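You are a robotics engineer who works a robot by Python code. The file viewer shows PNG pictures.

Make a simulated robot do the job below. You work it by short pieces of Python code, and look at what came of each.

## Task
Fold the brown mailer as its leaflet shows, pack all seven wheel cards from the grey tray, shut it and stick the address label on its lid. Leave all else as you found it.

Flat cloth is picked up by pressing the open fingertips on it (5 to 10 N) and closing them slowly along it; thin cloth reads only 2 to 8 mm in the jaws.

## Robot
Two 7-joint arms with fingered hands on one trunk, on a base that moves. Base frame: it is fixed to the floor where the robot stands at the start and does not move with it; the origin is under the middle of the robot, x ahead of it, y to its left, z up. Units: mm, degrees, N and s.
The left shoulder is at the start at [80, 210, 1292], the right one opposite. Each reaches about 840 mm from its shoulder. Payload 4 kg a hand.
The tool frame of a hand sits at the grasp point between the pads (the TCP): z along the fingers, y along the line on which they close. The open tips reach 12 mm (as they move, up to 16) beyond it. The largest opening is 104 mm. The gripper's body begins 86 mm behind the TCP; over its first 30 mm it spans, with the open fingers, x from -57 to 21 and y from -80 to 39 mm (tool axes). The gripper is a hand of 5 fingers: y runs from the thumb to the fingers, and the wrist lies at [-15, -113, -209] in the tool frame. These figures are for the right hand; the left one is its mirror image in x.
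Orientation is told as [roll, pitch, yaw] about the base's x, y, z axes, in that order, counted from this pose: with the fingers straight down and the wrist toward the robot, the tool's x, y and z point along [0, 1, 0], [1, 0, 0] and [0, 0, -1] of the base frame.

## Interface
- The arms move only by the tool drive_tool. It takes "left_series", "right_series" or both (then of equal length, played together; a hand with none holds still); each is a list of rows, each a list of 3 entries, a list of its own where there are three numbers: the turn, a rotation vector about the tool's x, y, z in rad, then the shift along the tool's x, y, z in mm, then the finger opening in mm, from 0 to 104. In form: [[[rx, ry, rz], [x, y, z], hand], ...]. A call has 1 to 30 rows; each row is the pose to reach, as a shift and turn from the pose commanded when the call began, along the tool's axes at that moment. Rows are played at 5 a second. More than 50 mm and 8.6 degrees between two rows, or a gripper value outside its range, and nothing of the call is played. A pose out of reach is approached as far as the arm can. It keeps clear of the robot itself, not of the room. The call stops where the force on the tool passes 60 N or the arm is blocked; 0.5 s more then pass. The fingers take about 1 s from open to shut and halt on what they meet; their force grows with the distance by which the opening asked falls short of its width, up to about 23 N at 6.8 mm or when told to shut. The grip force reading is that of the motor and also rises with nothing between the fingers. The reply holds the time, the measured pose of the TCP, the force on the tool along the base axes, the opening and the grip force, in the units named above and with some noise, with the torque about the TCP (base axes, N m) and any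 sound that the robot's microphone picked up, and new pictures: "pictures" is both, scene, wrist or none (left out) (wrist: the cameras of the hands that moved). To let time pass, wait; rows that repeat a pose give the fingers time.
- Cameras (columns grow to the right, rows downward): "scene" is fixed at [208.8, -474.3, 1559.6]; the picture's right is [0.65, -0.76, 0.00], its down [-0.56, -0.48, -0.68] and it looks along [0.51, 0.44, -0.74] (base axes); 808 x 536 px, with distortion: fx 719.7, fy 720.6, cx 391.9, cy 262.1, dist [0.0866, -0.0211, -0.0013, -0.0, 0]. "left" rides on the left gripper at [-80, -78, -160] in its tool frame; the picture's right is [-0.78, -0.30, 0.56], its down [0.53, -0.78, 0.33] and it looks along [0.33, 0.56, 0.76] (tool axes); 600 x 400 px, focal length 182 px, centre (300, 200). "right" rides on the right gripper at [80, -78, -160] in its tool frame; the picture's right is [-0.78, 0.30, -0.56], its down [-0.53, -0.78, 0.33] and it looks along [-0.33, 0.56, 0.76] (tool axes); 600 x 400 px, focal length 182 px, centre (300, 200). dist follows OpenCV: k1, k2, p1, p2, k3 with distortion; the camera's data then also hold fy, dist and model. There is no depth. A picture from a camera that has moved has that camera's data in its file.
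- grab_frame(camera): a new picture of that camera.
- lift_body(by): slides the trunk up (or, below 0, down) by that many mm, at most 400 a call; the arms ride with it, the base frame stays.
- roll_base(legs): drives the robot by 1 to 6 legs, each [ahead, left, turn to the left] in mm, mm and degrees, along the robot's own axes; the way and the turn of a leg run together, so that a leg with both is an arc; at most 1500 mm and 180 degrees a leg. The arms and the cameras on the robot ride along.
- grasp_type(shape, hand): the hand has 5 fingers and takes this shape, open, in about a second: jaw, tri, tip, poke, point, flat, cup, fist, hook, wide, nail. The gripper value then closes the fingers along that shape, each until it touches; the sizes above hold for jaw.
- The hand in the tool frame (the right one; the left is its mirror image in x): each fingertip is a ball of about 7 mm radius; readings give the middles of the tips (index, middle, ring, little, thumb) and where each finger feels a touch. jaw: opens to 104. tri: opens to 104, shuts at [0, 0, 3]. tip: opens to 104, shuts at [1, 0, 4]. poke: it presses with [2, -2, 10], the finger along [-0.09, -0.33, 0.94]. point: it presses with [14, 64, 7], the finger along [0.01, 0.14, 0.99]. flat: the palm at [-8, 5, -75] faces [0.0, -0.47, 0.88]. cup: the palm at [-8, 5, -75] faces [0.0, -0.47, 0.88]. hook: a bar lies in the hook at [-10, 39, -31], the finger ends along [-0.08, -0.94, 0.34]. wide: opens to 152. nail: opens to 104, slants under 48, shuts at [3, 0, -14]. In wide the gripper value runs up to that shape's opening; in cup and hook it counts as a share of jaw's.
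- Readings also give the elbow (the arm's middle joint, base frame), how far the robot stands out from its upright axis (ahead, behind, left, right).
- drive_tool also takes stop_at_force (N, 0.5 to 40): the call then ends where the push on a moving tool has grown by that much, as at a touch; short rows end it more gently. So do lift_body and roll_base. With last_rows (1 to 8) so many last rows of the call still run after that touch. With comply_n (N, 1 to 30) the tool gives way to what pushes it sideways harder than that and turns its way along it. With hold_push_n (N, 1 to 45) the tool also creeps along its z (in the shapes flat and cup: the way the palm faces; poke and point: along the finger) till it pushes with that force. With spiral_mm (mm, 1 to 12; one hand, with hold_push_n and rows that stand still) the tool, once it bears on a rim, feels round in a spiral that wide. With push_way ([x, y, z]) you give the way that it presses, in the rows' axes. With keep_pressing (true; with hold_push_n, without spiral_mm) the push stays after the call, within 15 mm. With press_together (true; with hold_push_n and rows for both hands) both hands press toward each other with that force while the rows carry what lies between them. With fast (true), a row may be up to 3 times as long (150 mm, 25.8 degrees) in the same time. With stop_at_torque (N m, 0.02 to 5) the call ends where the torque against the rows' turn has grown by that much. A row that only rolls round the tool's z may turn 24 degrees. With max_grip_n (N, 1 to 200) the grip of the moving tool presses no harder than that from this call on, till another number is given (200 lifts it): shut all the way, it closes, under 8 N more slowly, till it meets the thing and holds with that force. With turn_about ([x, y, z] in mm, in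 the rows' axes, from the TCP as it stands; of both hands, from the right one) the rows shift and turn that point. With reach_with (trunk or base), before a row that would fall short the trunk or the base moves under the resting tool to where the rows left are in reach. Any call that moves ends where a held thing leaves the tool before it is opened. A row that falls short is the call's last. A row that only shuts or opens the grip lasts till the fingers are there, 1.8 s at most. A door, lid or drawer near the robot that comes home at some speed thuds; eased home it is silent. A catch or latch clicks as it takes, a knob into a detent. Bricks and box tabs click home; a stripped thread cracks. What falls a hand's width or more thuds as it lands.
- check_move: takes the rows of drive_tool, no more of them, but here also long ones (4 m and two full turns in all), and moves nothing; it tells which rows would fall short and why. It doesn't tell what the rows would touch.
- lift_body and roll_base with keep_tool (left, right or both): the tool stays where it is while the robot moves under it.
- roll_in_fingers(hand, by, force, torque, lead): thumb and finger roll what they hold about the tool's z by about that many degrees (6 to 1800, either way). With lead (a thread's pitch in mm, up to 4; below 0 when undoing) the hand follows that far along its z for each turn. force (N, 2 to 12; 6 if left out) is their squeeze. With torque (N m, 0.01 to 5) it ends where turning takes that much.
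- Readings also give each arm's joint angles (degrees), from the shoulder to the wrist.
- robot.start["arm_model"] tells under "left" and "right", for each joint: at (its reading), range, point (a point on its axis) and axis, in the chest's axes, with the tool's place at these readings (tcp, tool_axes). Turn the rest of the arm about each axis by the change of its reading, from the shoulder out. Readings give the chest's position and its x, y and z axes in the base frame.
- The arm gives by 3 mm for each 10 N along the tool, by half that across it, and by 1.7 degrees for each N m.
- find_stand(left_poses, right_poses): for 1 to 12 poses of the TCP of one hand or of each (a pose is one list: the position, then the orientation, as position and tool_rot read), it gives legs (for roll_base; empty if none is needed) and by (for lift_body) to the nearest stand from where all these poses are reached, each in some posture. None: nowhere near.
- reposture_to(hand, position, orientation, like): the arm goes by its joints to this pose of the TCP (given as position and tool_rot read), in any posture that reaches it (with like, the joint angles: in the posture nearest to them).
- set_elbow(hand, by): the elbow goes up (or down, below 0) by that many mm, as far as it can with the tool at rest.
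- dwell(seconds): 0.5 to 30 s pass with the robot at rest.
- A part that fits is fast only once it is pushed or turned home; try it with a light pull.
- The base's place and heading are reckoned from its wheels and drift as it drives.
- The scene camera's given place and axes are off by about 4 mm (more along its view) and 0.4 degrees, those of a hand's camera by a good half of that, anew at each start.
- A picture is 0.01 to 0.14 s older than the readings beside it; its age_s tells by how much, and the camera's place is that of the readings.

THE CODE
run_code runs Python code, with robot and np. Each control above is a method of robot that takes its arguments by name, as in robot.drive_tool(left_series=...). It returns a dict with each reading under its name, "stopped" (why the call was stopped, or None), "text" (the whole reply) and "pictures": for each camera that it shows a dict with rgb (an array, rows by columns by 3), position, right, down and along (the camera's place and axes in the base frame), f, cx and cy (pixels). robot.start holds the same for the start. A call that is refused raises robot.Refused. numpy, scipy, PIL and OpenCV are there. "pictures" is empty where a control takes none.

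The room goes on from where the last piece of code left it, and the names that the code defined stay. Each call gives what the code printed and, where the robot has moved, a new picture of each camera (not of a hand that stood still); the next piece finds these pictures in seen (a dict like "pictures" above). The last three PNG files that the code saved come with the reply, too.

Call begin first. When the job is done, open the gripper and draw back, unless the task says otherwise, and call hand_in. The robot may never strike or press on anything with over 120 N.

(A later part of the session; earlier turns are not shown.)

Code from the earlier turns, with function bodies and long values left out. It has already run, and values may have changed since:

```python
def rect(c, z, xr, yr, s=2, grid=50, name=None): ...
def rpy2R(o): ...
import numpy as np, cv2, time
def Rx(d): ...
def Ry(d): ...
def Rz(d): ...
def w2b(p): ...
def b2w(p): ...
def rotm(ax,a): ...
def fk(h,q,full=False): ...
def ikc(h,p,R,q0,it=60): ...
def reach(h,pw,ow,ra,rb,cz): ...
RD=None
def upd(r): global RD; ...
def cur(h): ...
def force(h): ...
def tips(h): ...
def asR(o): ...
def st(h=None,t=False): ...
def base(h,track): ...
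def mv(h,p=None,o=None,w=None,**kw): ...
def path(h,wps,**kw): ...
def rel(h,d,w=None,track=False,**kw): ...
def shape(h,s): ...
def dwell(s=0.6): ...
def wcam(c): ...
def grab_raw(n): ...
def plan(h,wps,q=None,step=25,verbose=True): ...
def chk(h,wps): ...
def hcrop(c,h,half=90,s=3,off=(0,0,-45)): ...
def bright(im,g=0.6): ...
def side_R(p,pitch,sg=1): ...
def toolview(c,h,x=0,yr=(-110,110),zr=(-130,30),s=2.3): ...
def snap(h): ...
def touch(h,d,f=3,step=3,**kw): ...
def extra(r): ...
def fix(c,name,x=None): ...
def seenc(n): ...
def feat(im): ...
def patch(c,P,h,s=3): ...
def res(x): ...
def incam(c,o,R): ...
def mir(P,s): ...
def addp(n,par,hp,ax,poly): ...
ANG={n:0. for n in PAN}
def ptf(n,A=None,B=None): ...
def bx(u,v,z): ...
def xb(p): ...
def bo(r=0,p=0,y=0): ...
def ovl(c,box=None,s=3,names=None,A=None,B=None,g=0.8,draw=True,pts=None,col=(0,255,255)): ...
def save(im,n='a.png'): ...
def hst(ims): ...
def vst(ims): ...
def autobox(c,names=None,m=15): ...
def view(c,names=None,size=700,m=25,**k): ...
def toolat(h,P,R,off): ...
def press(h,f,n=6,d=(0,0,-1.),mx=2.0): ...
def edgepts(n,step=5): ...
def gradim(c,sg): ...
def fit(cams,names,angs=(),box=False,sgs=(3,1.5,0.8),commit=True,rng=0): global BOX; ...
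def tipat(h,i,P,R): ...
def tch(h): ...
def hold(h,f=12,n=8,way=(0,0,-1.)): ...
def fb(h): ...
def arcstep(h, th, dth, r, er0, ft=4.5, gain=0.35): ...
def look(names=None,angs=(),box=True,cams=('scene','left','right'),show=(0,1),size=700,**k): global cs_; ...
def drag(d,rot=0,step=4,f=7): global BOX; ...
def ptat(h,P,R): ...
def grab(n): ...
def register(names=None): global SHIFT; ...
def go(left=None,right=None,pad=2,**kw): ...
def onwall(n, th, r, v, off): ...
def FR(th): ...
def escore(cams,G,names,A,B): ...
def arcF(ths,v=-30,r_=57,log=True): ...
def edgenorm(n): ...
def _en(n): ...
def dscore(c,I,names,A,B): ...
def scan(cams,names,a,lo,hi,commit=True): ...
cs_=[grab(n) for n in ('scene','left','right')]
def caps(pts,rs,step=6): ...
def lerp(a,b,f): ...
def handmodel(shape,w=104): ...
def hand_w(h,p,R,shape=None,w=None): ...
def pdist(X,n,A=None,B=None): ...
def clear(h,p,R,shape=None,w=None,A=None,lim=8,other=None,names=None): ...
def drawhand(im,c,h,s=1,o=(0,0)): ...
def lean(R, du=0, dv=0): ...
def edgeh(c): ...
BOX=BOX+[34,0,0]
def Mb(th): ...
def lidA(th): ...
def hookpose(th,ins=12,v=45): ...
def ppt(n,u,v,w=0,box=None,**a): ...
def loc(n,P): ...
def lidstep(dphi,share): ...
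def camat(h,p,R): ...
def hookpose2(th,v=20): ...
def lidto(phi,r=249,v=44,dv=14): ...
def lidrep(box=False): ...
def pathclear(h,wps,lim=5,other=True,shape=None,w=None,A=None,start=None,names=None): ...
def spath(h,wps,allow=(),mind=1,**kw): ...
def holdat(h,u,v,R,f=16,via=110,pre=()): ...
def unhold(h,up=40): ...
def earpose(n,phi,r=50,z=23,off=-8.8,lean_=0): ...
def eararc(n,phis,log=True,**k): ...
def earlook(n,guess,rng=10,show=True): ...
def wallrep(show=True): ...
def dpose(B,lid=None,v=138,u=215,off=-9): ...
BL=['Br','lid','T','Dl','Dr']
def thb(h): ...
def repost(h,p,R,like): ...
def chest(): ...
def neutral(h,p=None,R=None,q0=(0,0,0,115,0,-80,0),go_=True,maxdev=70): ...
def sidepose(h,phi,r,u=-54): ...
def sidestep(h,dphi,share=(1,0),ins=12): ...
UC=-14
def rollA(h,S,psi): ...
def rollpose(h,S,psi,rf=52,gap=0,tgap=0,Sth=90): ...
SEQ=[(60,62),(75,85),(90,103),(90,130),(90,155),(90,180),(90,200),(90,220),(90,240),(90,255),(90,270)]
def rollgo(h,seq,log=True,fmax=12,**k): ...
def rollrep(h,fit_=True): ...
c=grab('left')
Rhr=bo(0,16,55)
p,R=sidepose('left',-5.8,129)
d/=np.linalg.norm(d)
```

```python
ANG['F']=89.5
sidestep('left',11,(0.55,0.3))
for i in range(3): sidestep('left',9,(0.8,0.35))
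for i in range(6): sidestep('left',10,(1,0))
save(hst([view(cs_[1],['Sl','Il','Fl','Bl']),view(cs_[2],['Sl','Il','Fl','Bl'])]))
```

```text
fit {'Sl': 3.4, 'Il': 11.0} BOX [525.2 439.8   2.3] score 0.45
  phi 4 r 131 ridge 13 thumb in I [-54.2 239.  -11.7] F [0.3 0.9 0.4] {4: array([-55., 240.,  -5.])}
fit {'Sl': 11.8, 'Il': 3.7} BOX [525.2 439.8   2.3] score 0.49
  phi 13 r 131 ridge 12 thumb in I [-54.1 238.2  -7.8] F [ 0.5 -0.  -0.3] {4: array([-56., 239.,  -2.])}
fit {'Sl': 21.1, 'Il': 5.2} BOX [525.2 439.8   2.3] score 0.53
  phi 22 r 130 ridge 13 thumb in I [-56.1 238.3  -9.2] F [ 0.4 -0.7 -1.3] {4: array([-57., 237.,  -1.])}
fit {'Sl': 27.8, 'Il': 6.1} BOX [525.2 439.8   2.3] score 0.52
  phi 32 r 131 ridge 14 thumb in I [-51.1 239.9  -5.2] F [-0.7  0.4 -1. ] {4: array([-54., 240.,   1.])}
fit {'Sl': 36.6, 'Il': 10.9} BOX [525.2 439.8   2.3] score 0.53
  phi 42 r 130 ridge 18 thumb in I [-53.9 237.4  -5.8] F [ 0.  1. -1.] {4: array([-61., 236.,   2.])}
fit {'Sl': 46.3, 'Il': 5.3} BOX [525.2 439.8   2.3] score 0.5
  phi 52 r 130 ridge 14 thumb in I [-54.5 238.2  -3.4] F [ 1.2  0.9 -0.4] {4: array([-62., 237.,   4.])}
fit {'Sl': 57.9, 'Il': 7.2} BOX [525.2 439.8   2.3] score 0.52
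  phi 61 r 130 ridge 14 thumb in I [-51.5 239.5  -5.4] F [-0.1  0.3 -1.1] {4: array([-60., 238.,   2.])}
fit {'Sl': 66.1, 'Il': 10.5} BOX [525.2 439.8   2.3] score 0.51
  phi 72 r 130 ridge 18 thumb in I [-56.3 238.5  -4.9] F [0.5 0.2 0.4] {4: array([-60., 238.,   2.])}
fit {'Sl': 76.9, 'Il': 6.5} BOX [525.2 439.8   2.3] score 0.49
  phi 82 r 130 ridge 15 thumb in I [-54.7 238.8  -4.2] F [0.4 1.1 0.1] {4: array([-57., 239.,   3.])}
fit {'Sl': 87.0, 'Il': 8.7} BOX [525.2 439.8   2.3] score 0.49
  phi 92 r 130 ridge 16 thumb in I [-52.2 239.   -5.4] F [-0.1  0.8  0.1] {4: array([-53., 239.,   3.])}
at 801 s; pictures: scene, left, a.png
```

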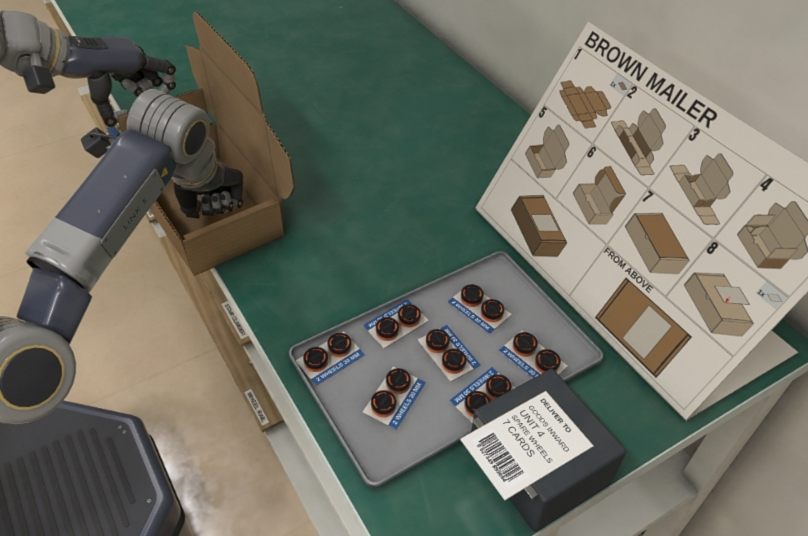

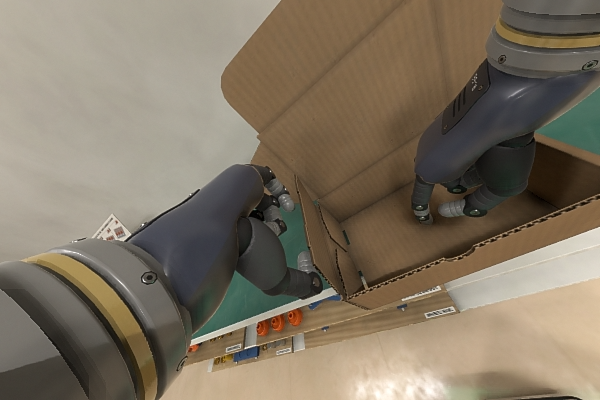

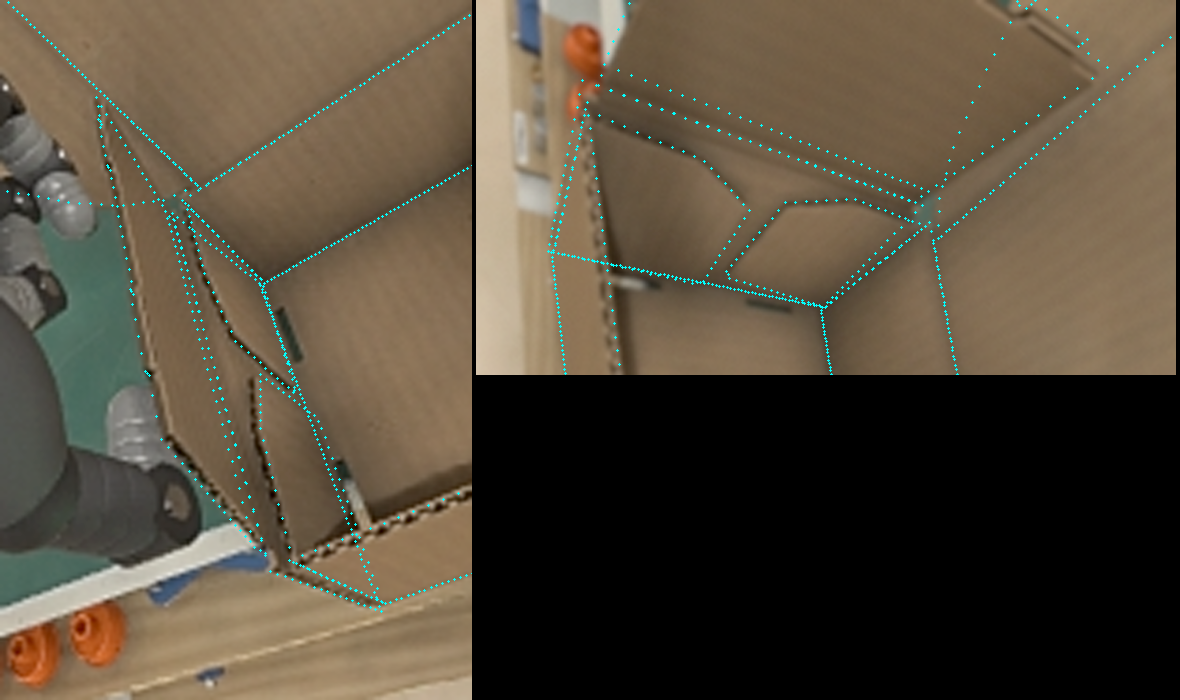

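```python
path('left',[sidepose('left',f,131) for f in (80,70,60,50,42)],step=6,quiet=True)
ANG.update(Sl=57,Rl=1,Il=1)
look(['base','Sr','lid','T','Dl','Dr'],sgs=(1.5,.8),show=None)
fit(cs_,['Sl','Il'],angs=['Sl','Il'],sgs=(4,2,1),rng=6)
ANG['Rl']=ANG['Il']=(ANG['Rl']+ANG['Il'])/2
p,R=cur('left')
spath('left',[(p+[-20,40,0],R),(p+[-30,70,60],R)],quiet=True,mind=0)
shape('left','jaw');mv('left',w=62,pad=3,quiet=True)
p,R,w,A=rollpose('left',ANG['Sl'],ANG['Sl']+3,gap=16)
R1=bo(0,-20,-45);R2=bo(0,-28,-90)
spath('left',[(bx(-50,290,130),R1),(bx(-14,275,110),R2),(p+[0,15,0],R2),(p,R)])
for S,psi in SEQ[2:]:
    p,R,w,A=rollpose('left',S,psi);print(S,psi,{k:d for k,d in clear('left',p,R,'jaw',w,A,lim=6,other=True).items() if not k.endswith(('Il','Sl','Fl','Rl'))},clear('right',*cur('right'),A=A,lim=15,names=['Il']))
look(['base','Sr','lid','T','Dl','Dr','Sl','Il'],sgs=(1.5,.8),show=(1,2))
```

```text
fit {} BOX [525.5 439.8   3.3] score 0.38
fit {'Sl': 57.8, 'Il': -2.1} BOX [525.5 439.8   3.3] score 0.51
  near {'index-Il': 4, 'middle-Il': 4}
L p [497.1 668.  880.5] o [  0.2 -34.8 -87. ] F [0.4 0.3 0.1] w 61.0 g 0.0 jaw q [  54   31  -36   65   88 -108  -96] {}
90 103 {} {'index-table': 2}
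90 130 {} {'index-table': 2}
90 155 {} {'index-table': 2}
90 180 {} {'index-table': 2}
90 200 {} {'index-table': 2}
90 220 {} {'index-table': 2}
90 240 {} {'index-table': 2}
90 255 {} {'index-table': 2}
90 270 {'ring-Bl': 6} {'index-table': 2}
fit {} BOX [526.1 439.6   3.1] score 0.54
at 815 s; pictures: scene, right, left, a.png
```

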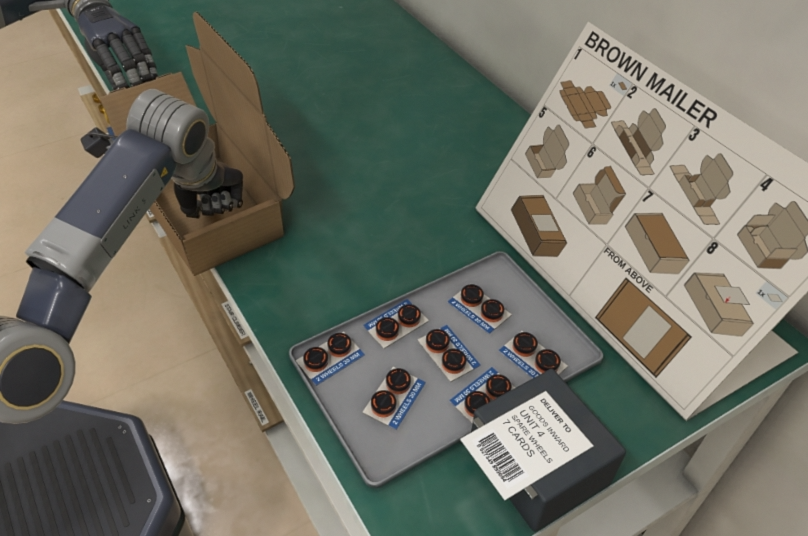

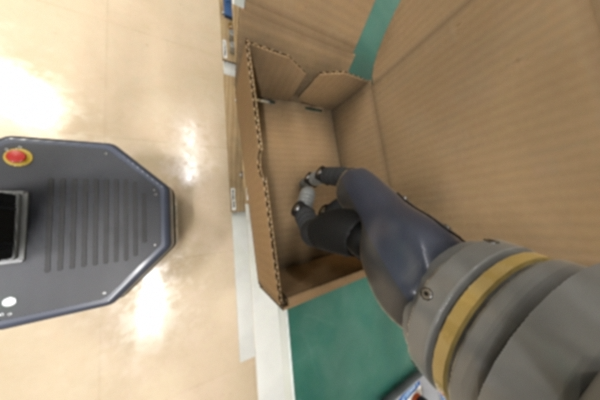

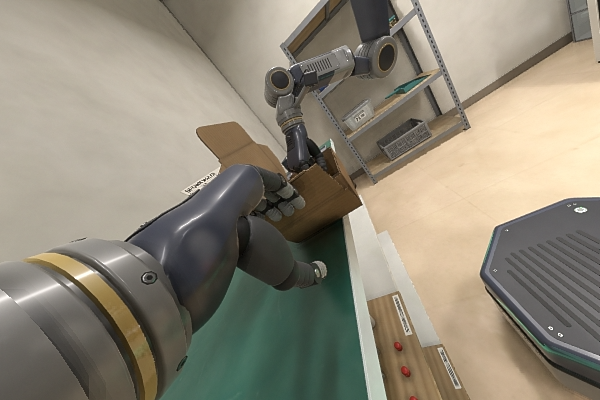

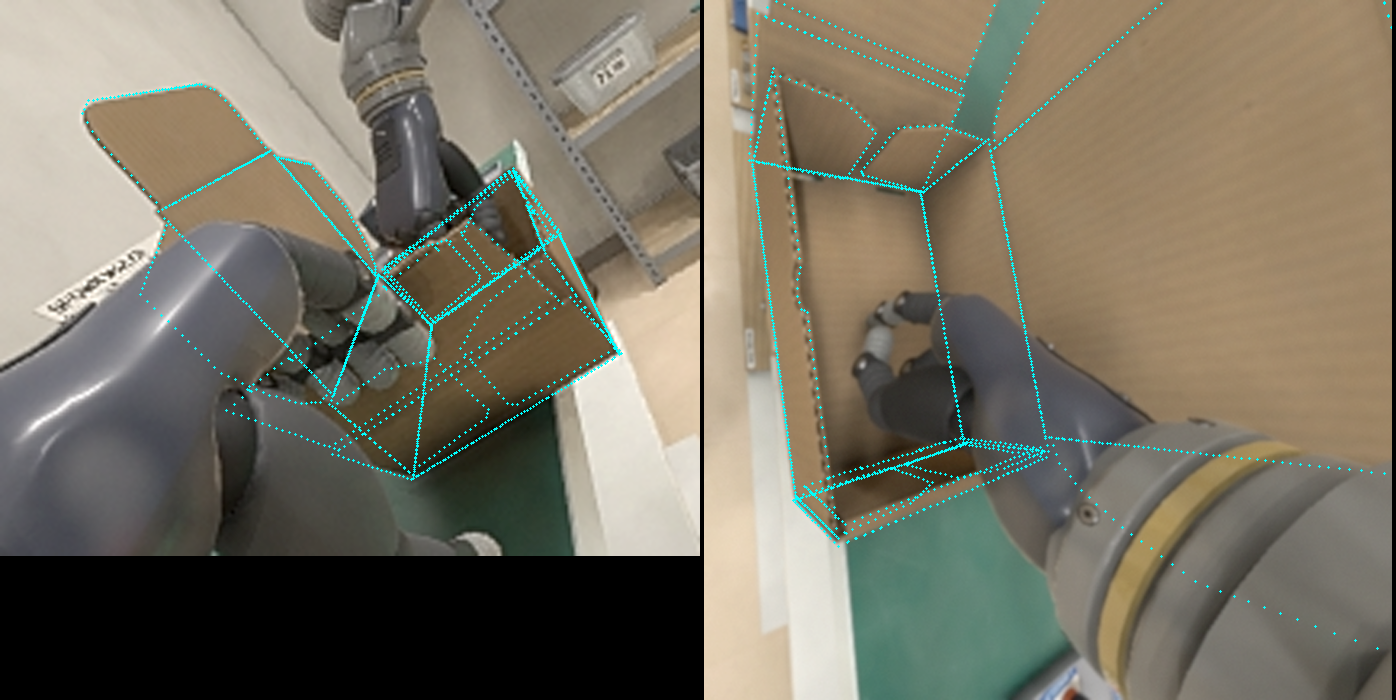

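```python
ok=rollgo('left',[(60,64),(70,79),(80,91),(90,103),(90,116),(90,130),(90,143),(90,156),(90,168),(90,180),(90,190),(90,200)],fmax=8)
rollrep('left')
```

```text
60 64 w 62 61.0 g 0.1 F [ 0.   0.  -0.2] {}
70 79 w 62 61.3 g 0.1 F [-0.1  0.2  0.3] {}
80 91 w 62 61.2 g 0.1 F [-0.5  0.5 -0.1] {1: [-5.2, 119.1, 140.2]}
90 103 w 62 61.4 g 0.1 F [0.3 1.1 0.1] {1: [-10.1, 95.7, 128.5]}
90 116 w 62 61.1 g 0.2 F [-0.4  1.3 -0.5] {0: [-24.9, 85.2, 122.7]}
90 130 w 62 62.0 g 0.1 F [-0.4  2.6  0.2] {0: [-25.4, 71.1, 117.1]}
90 143 w 62 61.5 g 0.0 F [0.7 1.6 0.1] {0: [-27.1, 62.2, 108.2]}
90 156 w 62 61.7 g 0.0 F [-1.3  1.1  0.8] {1: [-9.9, 56.0, 99.9]}
90 168 w 62 61.2 g 0.1 F [-0.2  0.8  1.4] {1: [-7.9, 51.8, 88.3]}
90 180 w 62 61.5 g 0.1 F [-0.3 -1.2  1.8] {1: [-8.9, 46.3, 76.3]}
90 190 w 62 60.8 g 0.0 F [-0.3  0.   0.9] {1: [-6.0, 47.0, 67.1]}
90 200 w 57 57.8 g 0.1 F [ 1.6 -0.4  1.2] {1: [-6.3, 46.8, 57.9]}
fit {'Sl': 88.0, 'Rl': 87.5, 'Il': 19.7} BOX [526.1 439.6   3.1] score 0.5
at 838 s; pictures: scene, right, left, a.png
```

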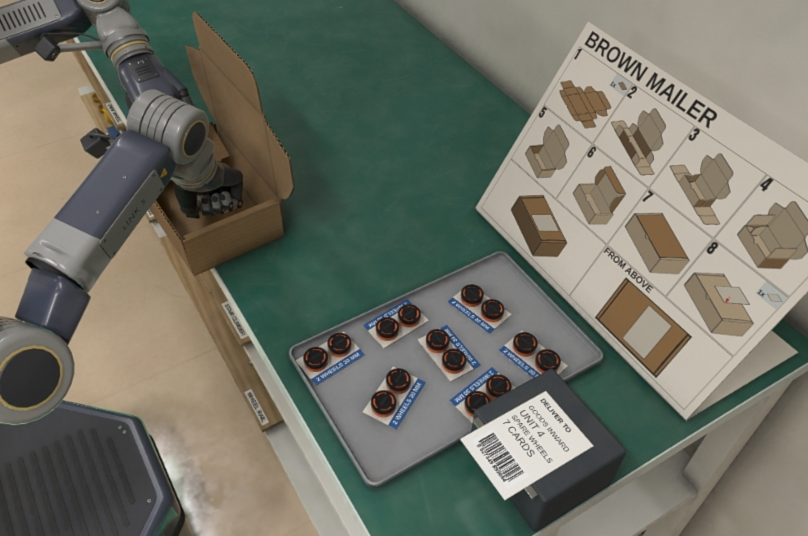

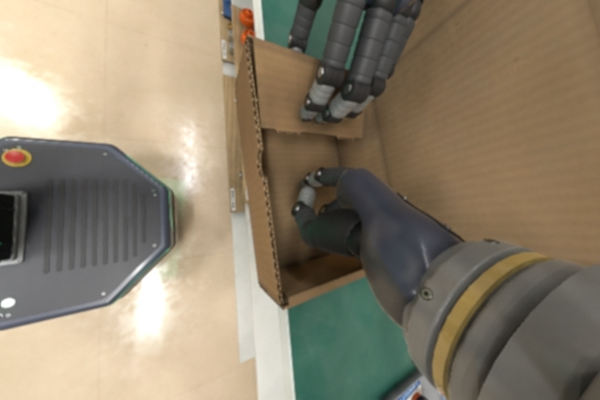

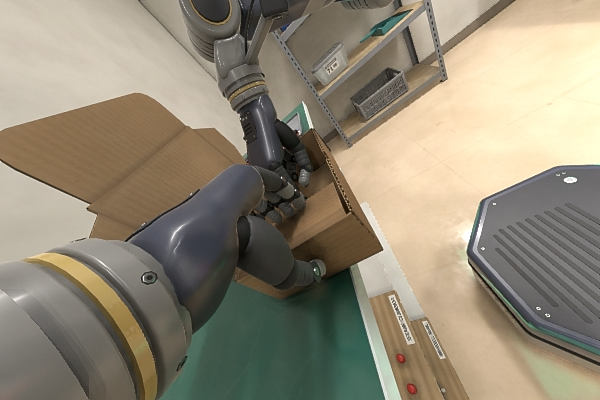

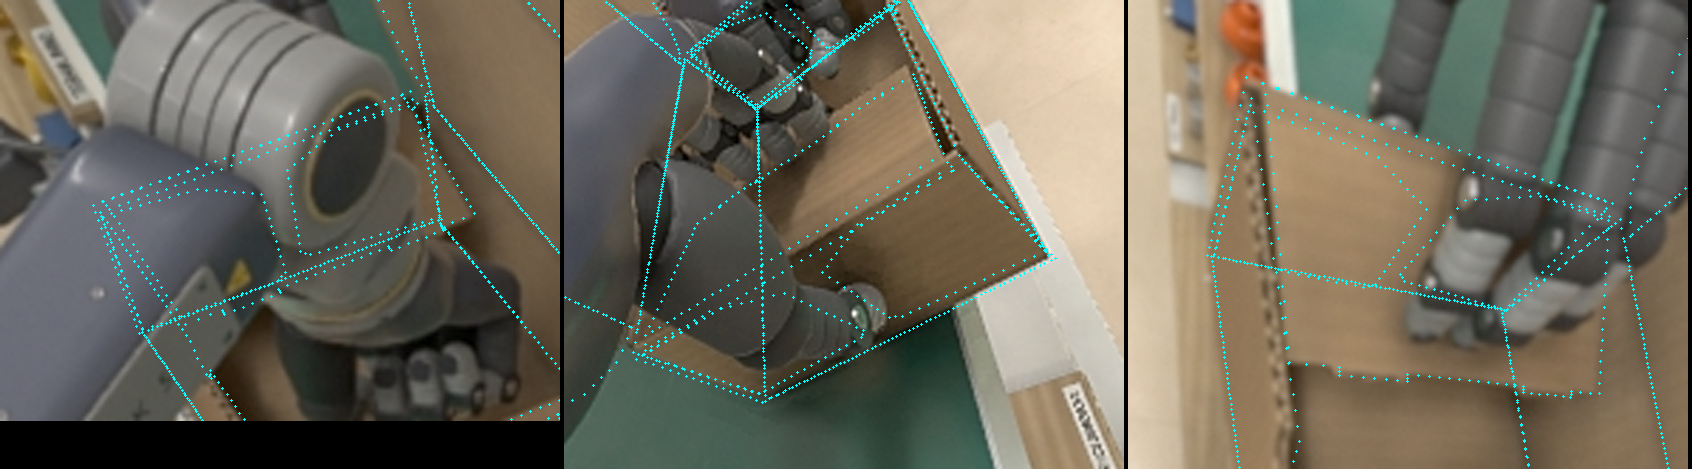

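```python
ok=rollgo('left',[(90,211),(90,222),(90,232),(90,242),(90,250)],fmax=8)
if not ok: print(RD['left_gripper_width'])
rollrep('left')
```

```text
90 211 w 53 53.2 g 0.1 F [-1.1 -0.9  0.8] {0: [-21.4, 56.8, 48.9], 1: [-4.3, 52.0, 47.0]}
90 222 w 47 47.5 g 0.1 F [-0.2 -0.8  2.1] {0: [-19.3, 61.8, 39.0], 1: [-1.0, 58.9, 37.1]}
90 232 w 41 36.4 g 1.6 F [-0.1 -1.2  2.1] {0: [-20.3, 69.9, 33.2], 1: [-3.1, 70.1, 34.5], 4: [-14.5, 109.9, 35.5]}
90 242 w 35 35.5 g 0.0 F [-0.9 -1.4  1.7] {0: [-22.0, 75.7, 26.9], 1: [-3.7, 75.0, 26.9]}
90 250 w 29 27.2 g 2.4 F [-0.6  0.2  1.1] {0: [-21.4, 83.2, 25.3], 1: [-3.9, 82.9, 25.1], 4: [-15.2, 107.8, 30.7]}
fit {'Sl': 105.6, 'Rl': 74.6, 'Il': 84.8} BOX [526.1 439.6   3.1] score 0.47
at 844 s; pictures: scene, right, left, a.png
```

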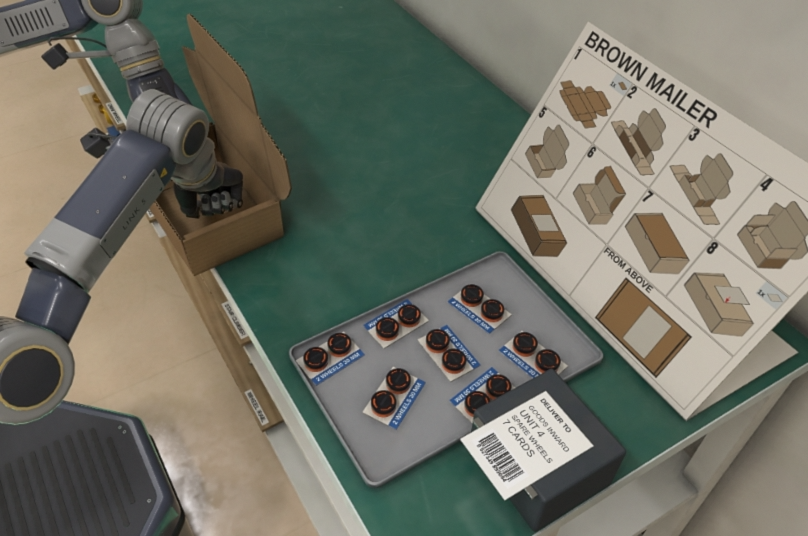

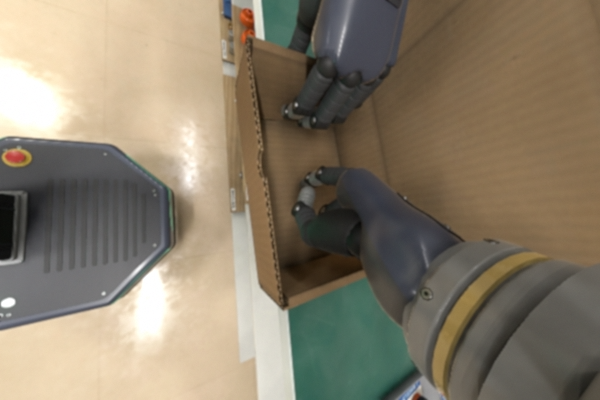

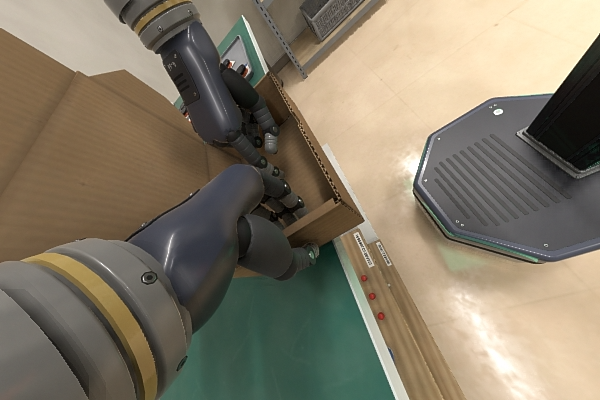

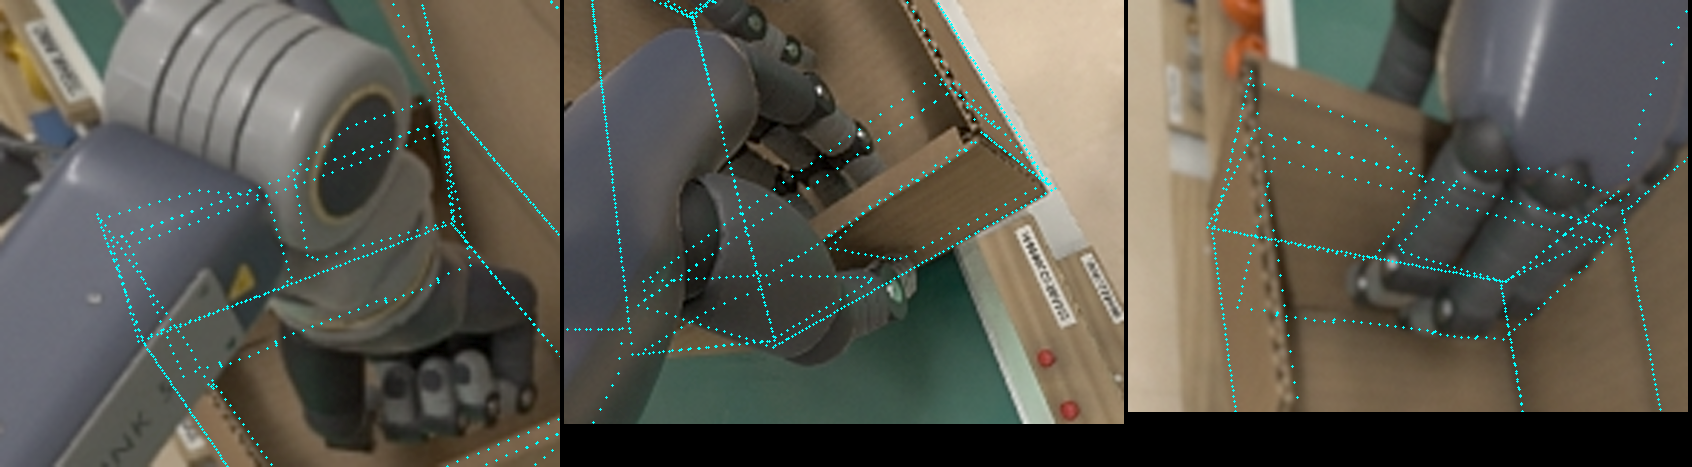

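```python
ANG.update(Sl=90,Rl=90,Il=90,B=88)
R=bo(0,5,-90)
for vc,w,g in ((98.5,23,12),(101.5,19,12),(103.5,15,12),(105,11,12),(105.5,7,12),(106,0,22)):
    r=mv('left',bx(UC,vc,22)-R@[0,0,3.],R,w,step=3,ang=3,pad=4,quiet=True,track=True,max_grip_n=g)
    print(w,RD['left_gripper_width'],'g',RD['left_finger_force'],'F',fb('left'),tch('left'))
i1=ovl(grab('right'),(240,30,380,150),5,draw=False,g=.6)
for w in (12,18,26):
    r=mv('left',w=w,pad=4,quiet=True,track=True)
    print(w,RD['left_gripper_width'],'g',RD['left_finger_force'],'F',fb('left'),tch('left'))
save(hst([i1,ovl(grab('right'),(240,30,380,150),5,draw=False,g=.6)]))
```

```text
23 26.5 g 12.2 F [-1.1 -1.5  6.8] {0: [-21.4, 81.9, 21.2], 1: [-3.2, 80.9, 18.8], 2: [13.4, 83.6, 23.6], 4: [-16.2, 109.2, 26.4]}
19 26.3 g 12.1 F [ 0.6 -4.5  7. ] {0: [-21.8, 85.2, 19.0], 1: [-2.7, 83.2, 18.2], 2: [12.2, 84.5, 24.2], 4: [-15.2, 110.2, 25.9]}
15 26.2 g 11.8 F [ 1.6 -7.   6.4] {0: [-20.3, 84.8, 21.7], 1: [-1.5, 83.5, 19.2], 2: [12.2, 85.8, 24.4], 4: [-15.8, 109.5, 27.2]}
11 26.1 g 11.9 F [ 2.5 -8.9  6.1] {0: [-21.4, 84.4, 22.3], 1: [-2.2, 84.1, 19.1], 2: [12.4, 85.8, 25.3], 4: [-15.4, 109.6, 27.2]}
7 24.2 g 11.9 F [ 2.  -9.4  6.8] {0: [-21.8, 83.3, 20.9], 1: [-2.6, 83.5, 19.2], 2: [12.0, 84.5, 25.0], 4: [-15.9, 109.6, 26.7]}
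0 22.6 g 22.2 F [ 1.5 -6.8  5.6] {0: [-22.2, 90.8, 23.1], 1: [-4.7, 91.1, 21.8], 2: [10.6, 91.3, 25.7], 4: [-17.0, 111.5, 26.3]}
  >> heard: click, click
12 11.6 g 3.8 F [-0.4  3.   1.3] {0: [-20.8, 98.3, 22.7], 1: [-4.1, 97.8, 22.6], 4: [-14.7, 107.9, 25.7]}
  >> heard: click, click
18 18.1 g 0.0 F [ 0.2 -0.   0.5] {}
26 26.6 g 0.0 F [-0.2  0.1  0.2] {}
at 858 s; pictures: scene, left, a.png
```

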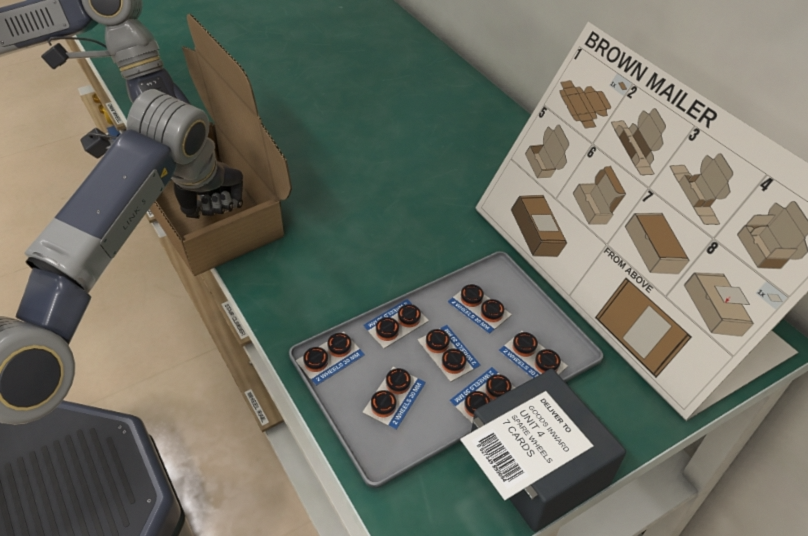

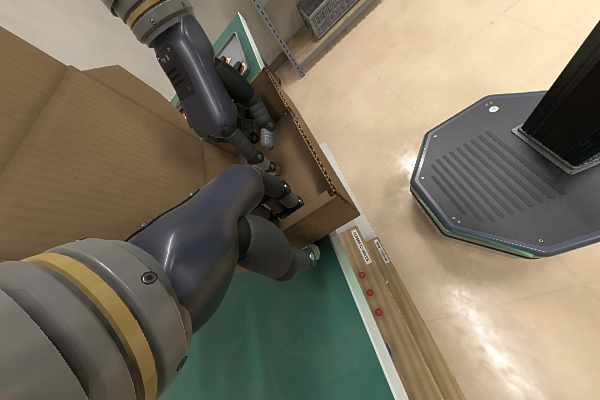

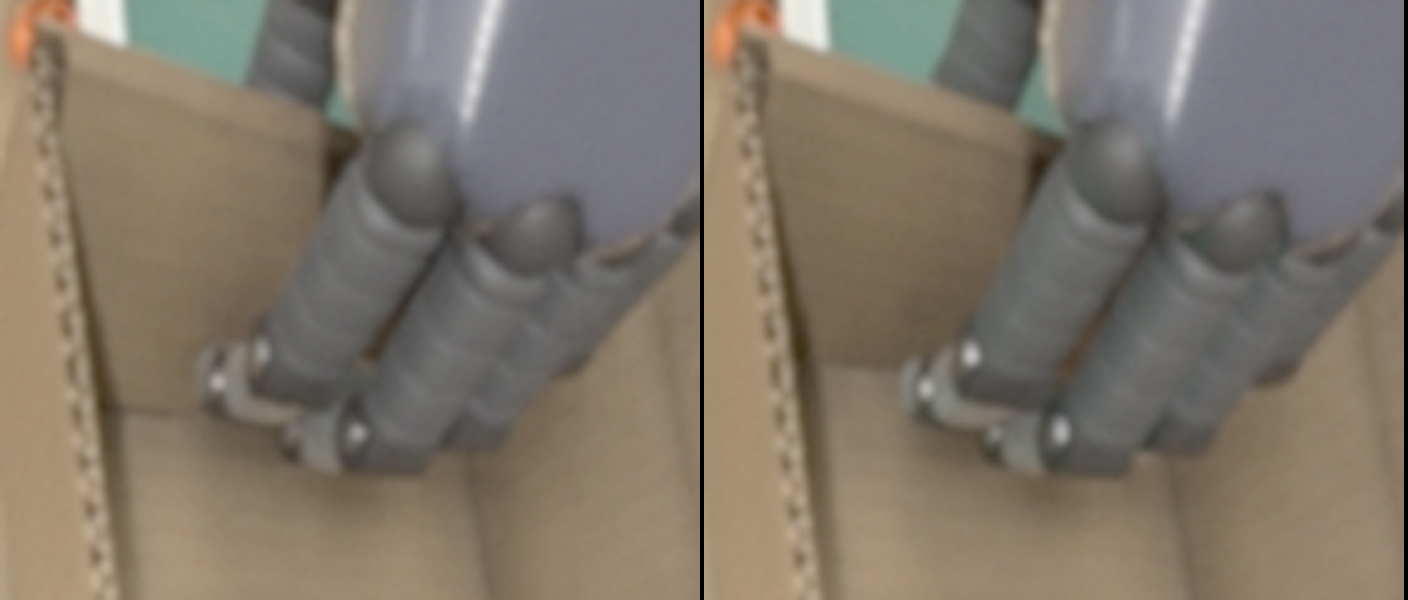

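```python
mv('left',w=44,pad=3,quiet=True,max_grip_n=200)
p,R=cur('left')
path('left',[(p+[0,0,70],R),(p+[-10,90,110],bo(0,0,-70))],step=10,quiet=True)
shape('left','point')
i1=ovl(grab('right'),(230,30,380,150),5,draw=False,g=.6)
unhold('right',100)
spath('right',[(bx(-40,-230,130),bo(0,0,55))],quiet=True)
BOXN=['base','F','Sl','Sr']
look(BL,angs=['B','lid'],box=True,sgs=(2,1,.8),show=None)
Rv=bo(0,10,-55)
spath('left',[(ptat('left',bx(0,20,110),Rv),Rv),(ptat('left',bx(0,0,30),Rv),Rv)],quiet=True)
l=grab('left')
save(hst([i1,ovl(l,(230,20,380,140),5,draw=False,g=.6)]))
```

```text
fit {'B': 87.7, 'lid': 5.0} BOX [525.6 436.9   3.3] score 0.6
at 874 s; pictures: scene, right, left, a.png
```

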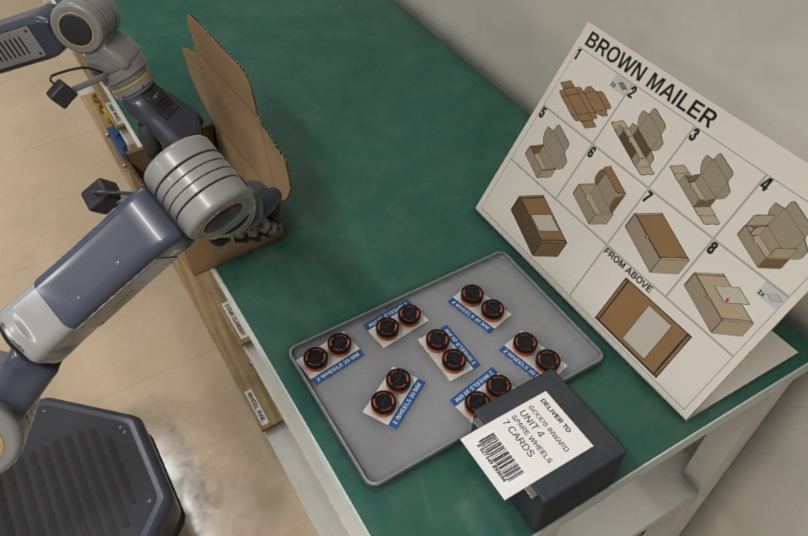

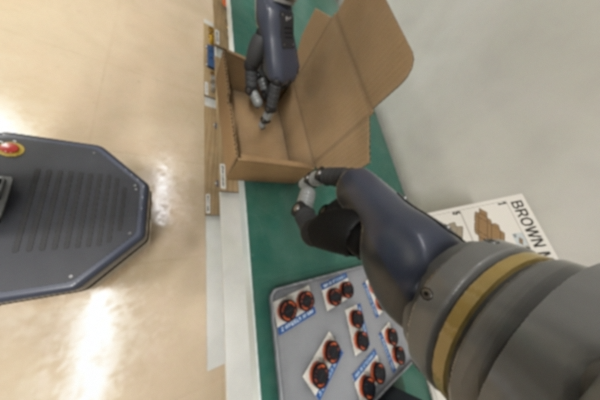

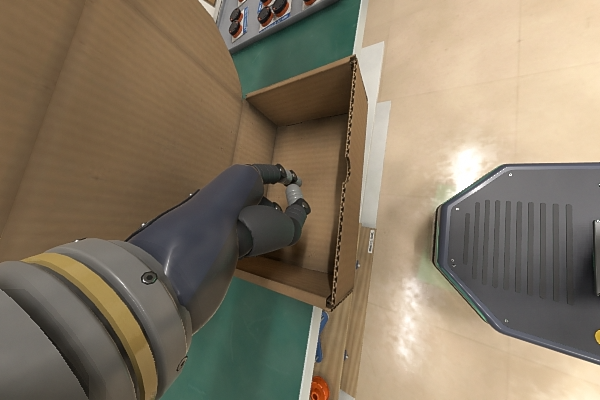

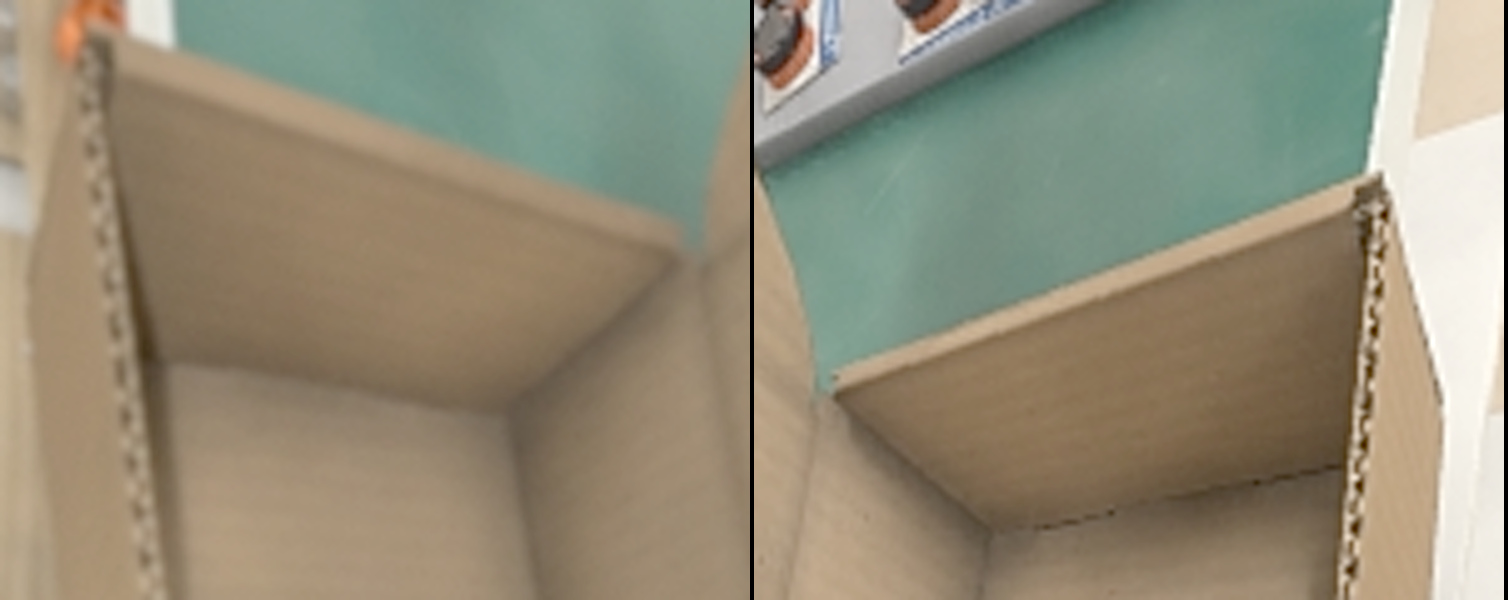

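```python
Rv=bo(0,10,-75)
spath('left',[(ptat('left',bx(-5,-75,25),Rv),Rv)],quiet=True)
l=grab('left');fit([l],['F','Sl','Sr','Il','Ir'],box=True,sgs=(1.5,.8),commit=False)
def footview(c,s):
    o=np.r_[BOX[:2],0];cc=incam(c,o,Rz(BOX[2]))
    return bright(rect(cc,803.2,(-70,70),(s*102-18,s*102+18),7,grid=0),.6).transpose(1,0,2)
save(vst([footview(l,1),footview(l,-1)]));print(xb(l['position']))
```

```text
fit {} BOX [526.3 438.3   2.7] score 0.65
[-95.7  17.3 207. ]
at 875 s; pictures: scene, left, a.png
```

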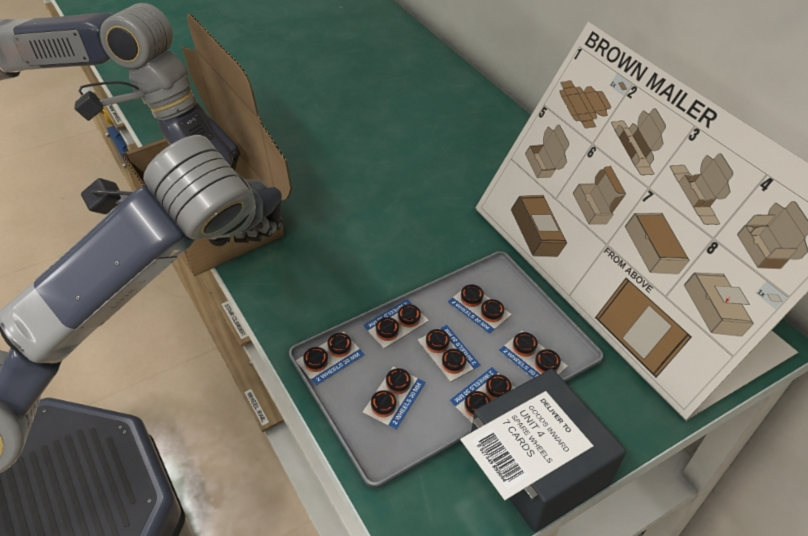

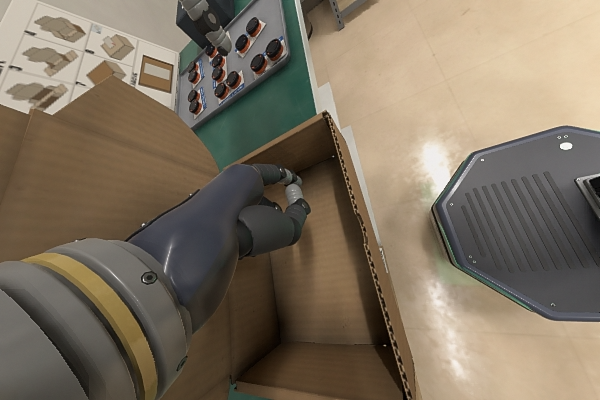

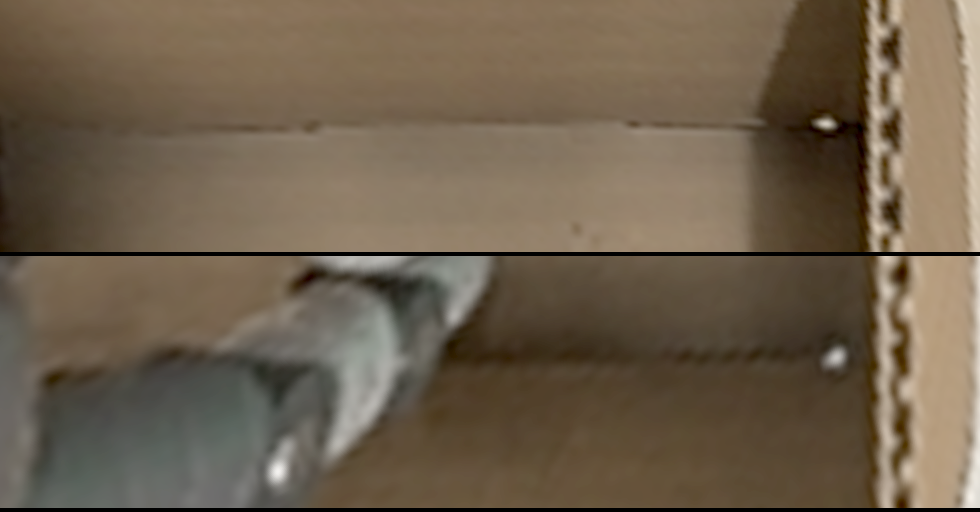

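```python
BOX=np.array([526,437.8,2.9])
spath('left',[(ptat('left',bx(-5,-20,120),Rv),Rv),(bx(-60,240,150),bo(0,0,-40))],quiet=True)
shape('right','jaw');mv('right',w=44,pad=3,quiet=True)
look(BL+['F','Sl','Sr'],sgs=(1.5,.8),show=None)
R=bo(0,4,90);p=bx(UC,-105.5,19)-R@[0,0,3.]
spath('right',[(p+[0,-20,110],R),(p+[0,0,75],R),(p,R)],quiet=True,step=10)
r=mv('right',w=0,pad=8,quiet=True,max_grip_n=23);print(RD['right_gripper_width'],RD['right_finger_force'],fb('right'),tch('right'))
rel('right',(0,0,-1.5),track=True,pad=4,quiet=True);print(RD['right_gripper_width'],fb('right'))
for w in (12,20,44):
    r=mv('right',w=w,pad=4,quiet=True,track=True,max_grip_n=200);print(w,RD['right_gripper_width'],fb('right'),tch('right'))
path('right',[(p+[0,0,75],R),(p+[-10,-90,120],bo(0,0,70))],step=10,quiet=True)
look(BL+['F','Sl','Sr'],sgs=(1.5,.8),show=(1,2))
```

```text
fit {} BOX [525.5 437.7   3. ] score 0.59
2.3 22.9 [ 0.3 -0.2  0.4] {0: [-14.7, -104.2, 17.2], 1: [-5.0, -104.7, 16.3], 2: [13.4, -109.8, 21.6], 4: [-12.5, -114.3, 19.4]}
1.9 [ 0.1 -0.3  2.8]
12 12.1 [-0.3 -1.2  0.6] {4: [-12.3, -112.7, 16.7]}
20 18.6 [ 1.  -0.3 -0.9] {}
44 42.0 [-0.1 -0.2  0.2] {}
fit {} BOX [536.6 434.   -2.8] score 0.56
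at 901 s; pictures: scene, right, left, a.png
```

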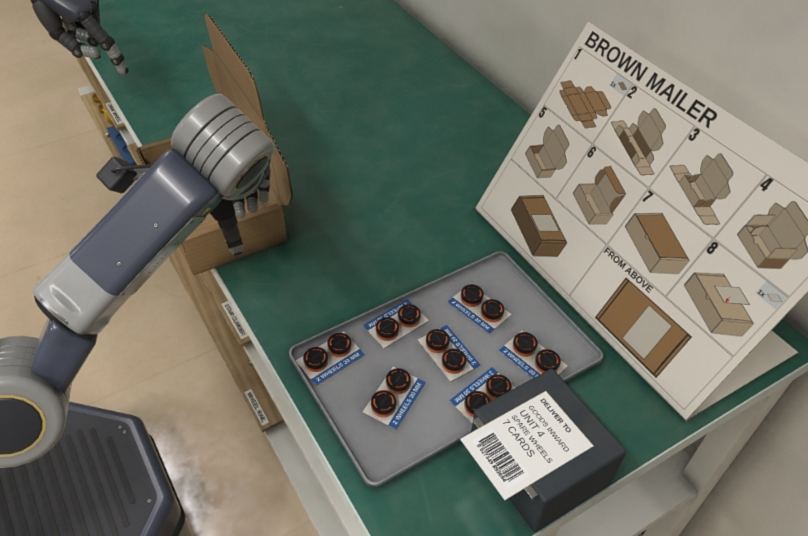

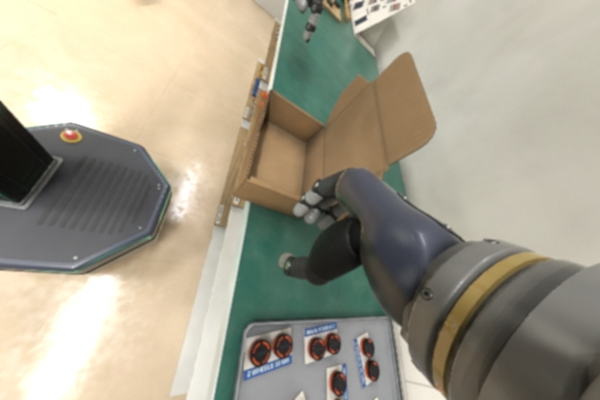

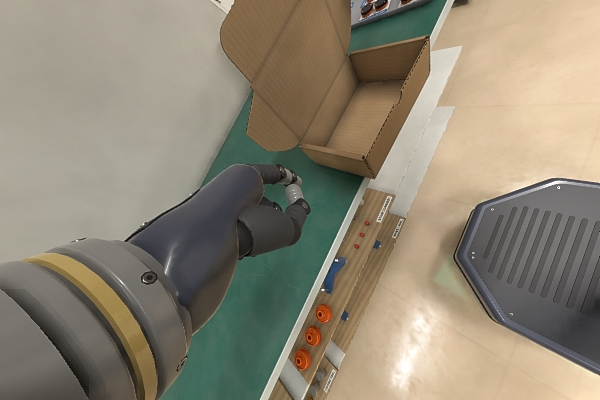

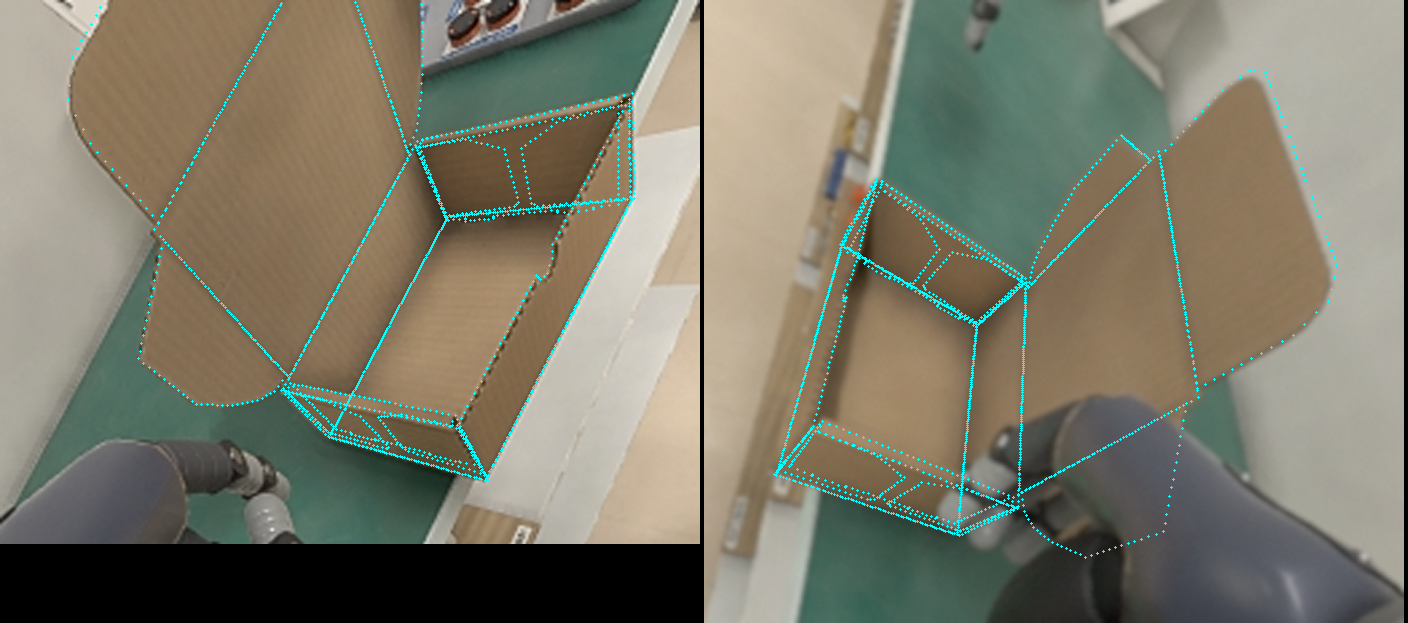

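```python
shape('right','point')
Rl=rpy2R((0,0,-20));Rr_=rpy2R((0,0,20))
bL=BOX[1]+90;bR=BOX[1]-90
def F2(a,z=818): return dict(left=(ptat('left',(a,bL,z),Rl),Rl),right=(ptat('right',(a,bR,z),Rr_),Rr_))
a0=440
spath('left',[F2(a0,930)['left'],F2(a0)['left']],quiet=True)
spath('right',[F2(a0,930)['right'],F2(a0)['right']],quiet=True)
go(**F2(600-78.5),step=4,stop_at_force=5);print(tch('left'),tch('right'))
go(**F2(505),step=8,quiet=True);go(**F2(480,940),quiet=True)
BOX=np.array([600,BOX[1],0.])
look(BL+['F','Sl','Sr'],sgs=(5,2.5,1.2,.8),show=(0,1))
```

```text
L p [468.9 557.6 818.7] o [ -0.   -0.1 -19.7] F [0.3 0.6 0. ] w 0.0 g 0.1 point q [ 29 -10 -36 112   4 -68 -16] {}
R p [466.3 309.3 818.4] o [ 0.  -0.1 20.1] F [-0.3  0.1  0.3] w 96.1 g 0.1 point q [ 28 -12 -29 113   8 -68 -22] {}
{} {}
fit {} BOX [602.9 434.1  -0.4] score 0.64
at 918 s; pictures: scene, right, left, a.png
```

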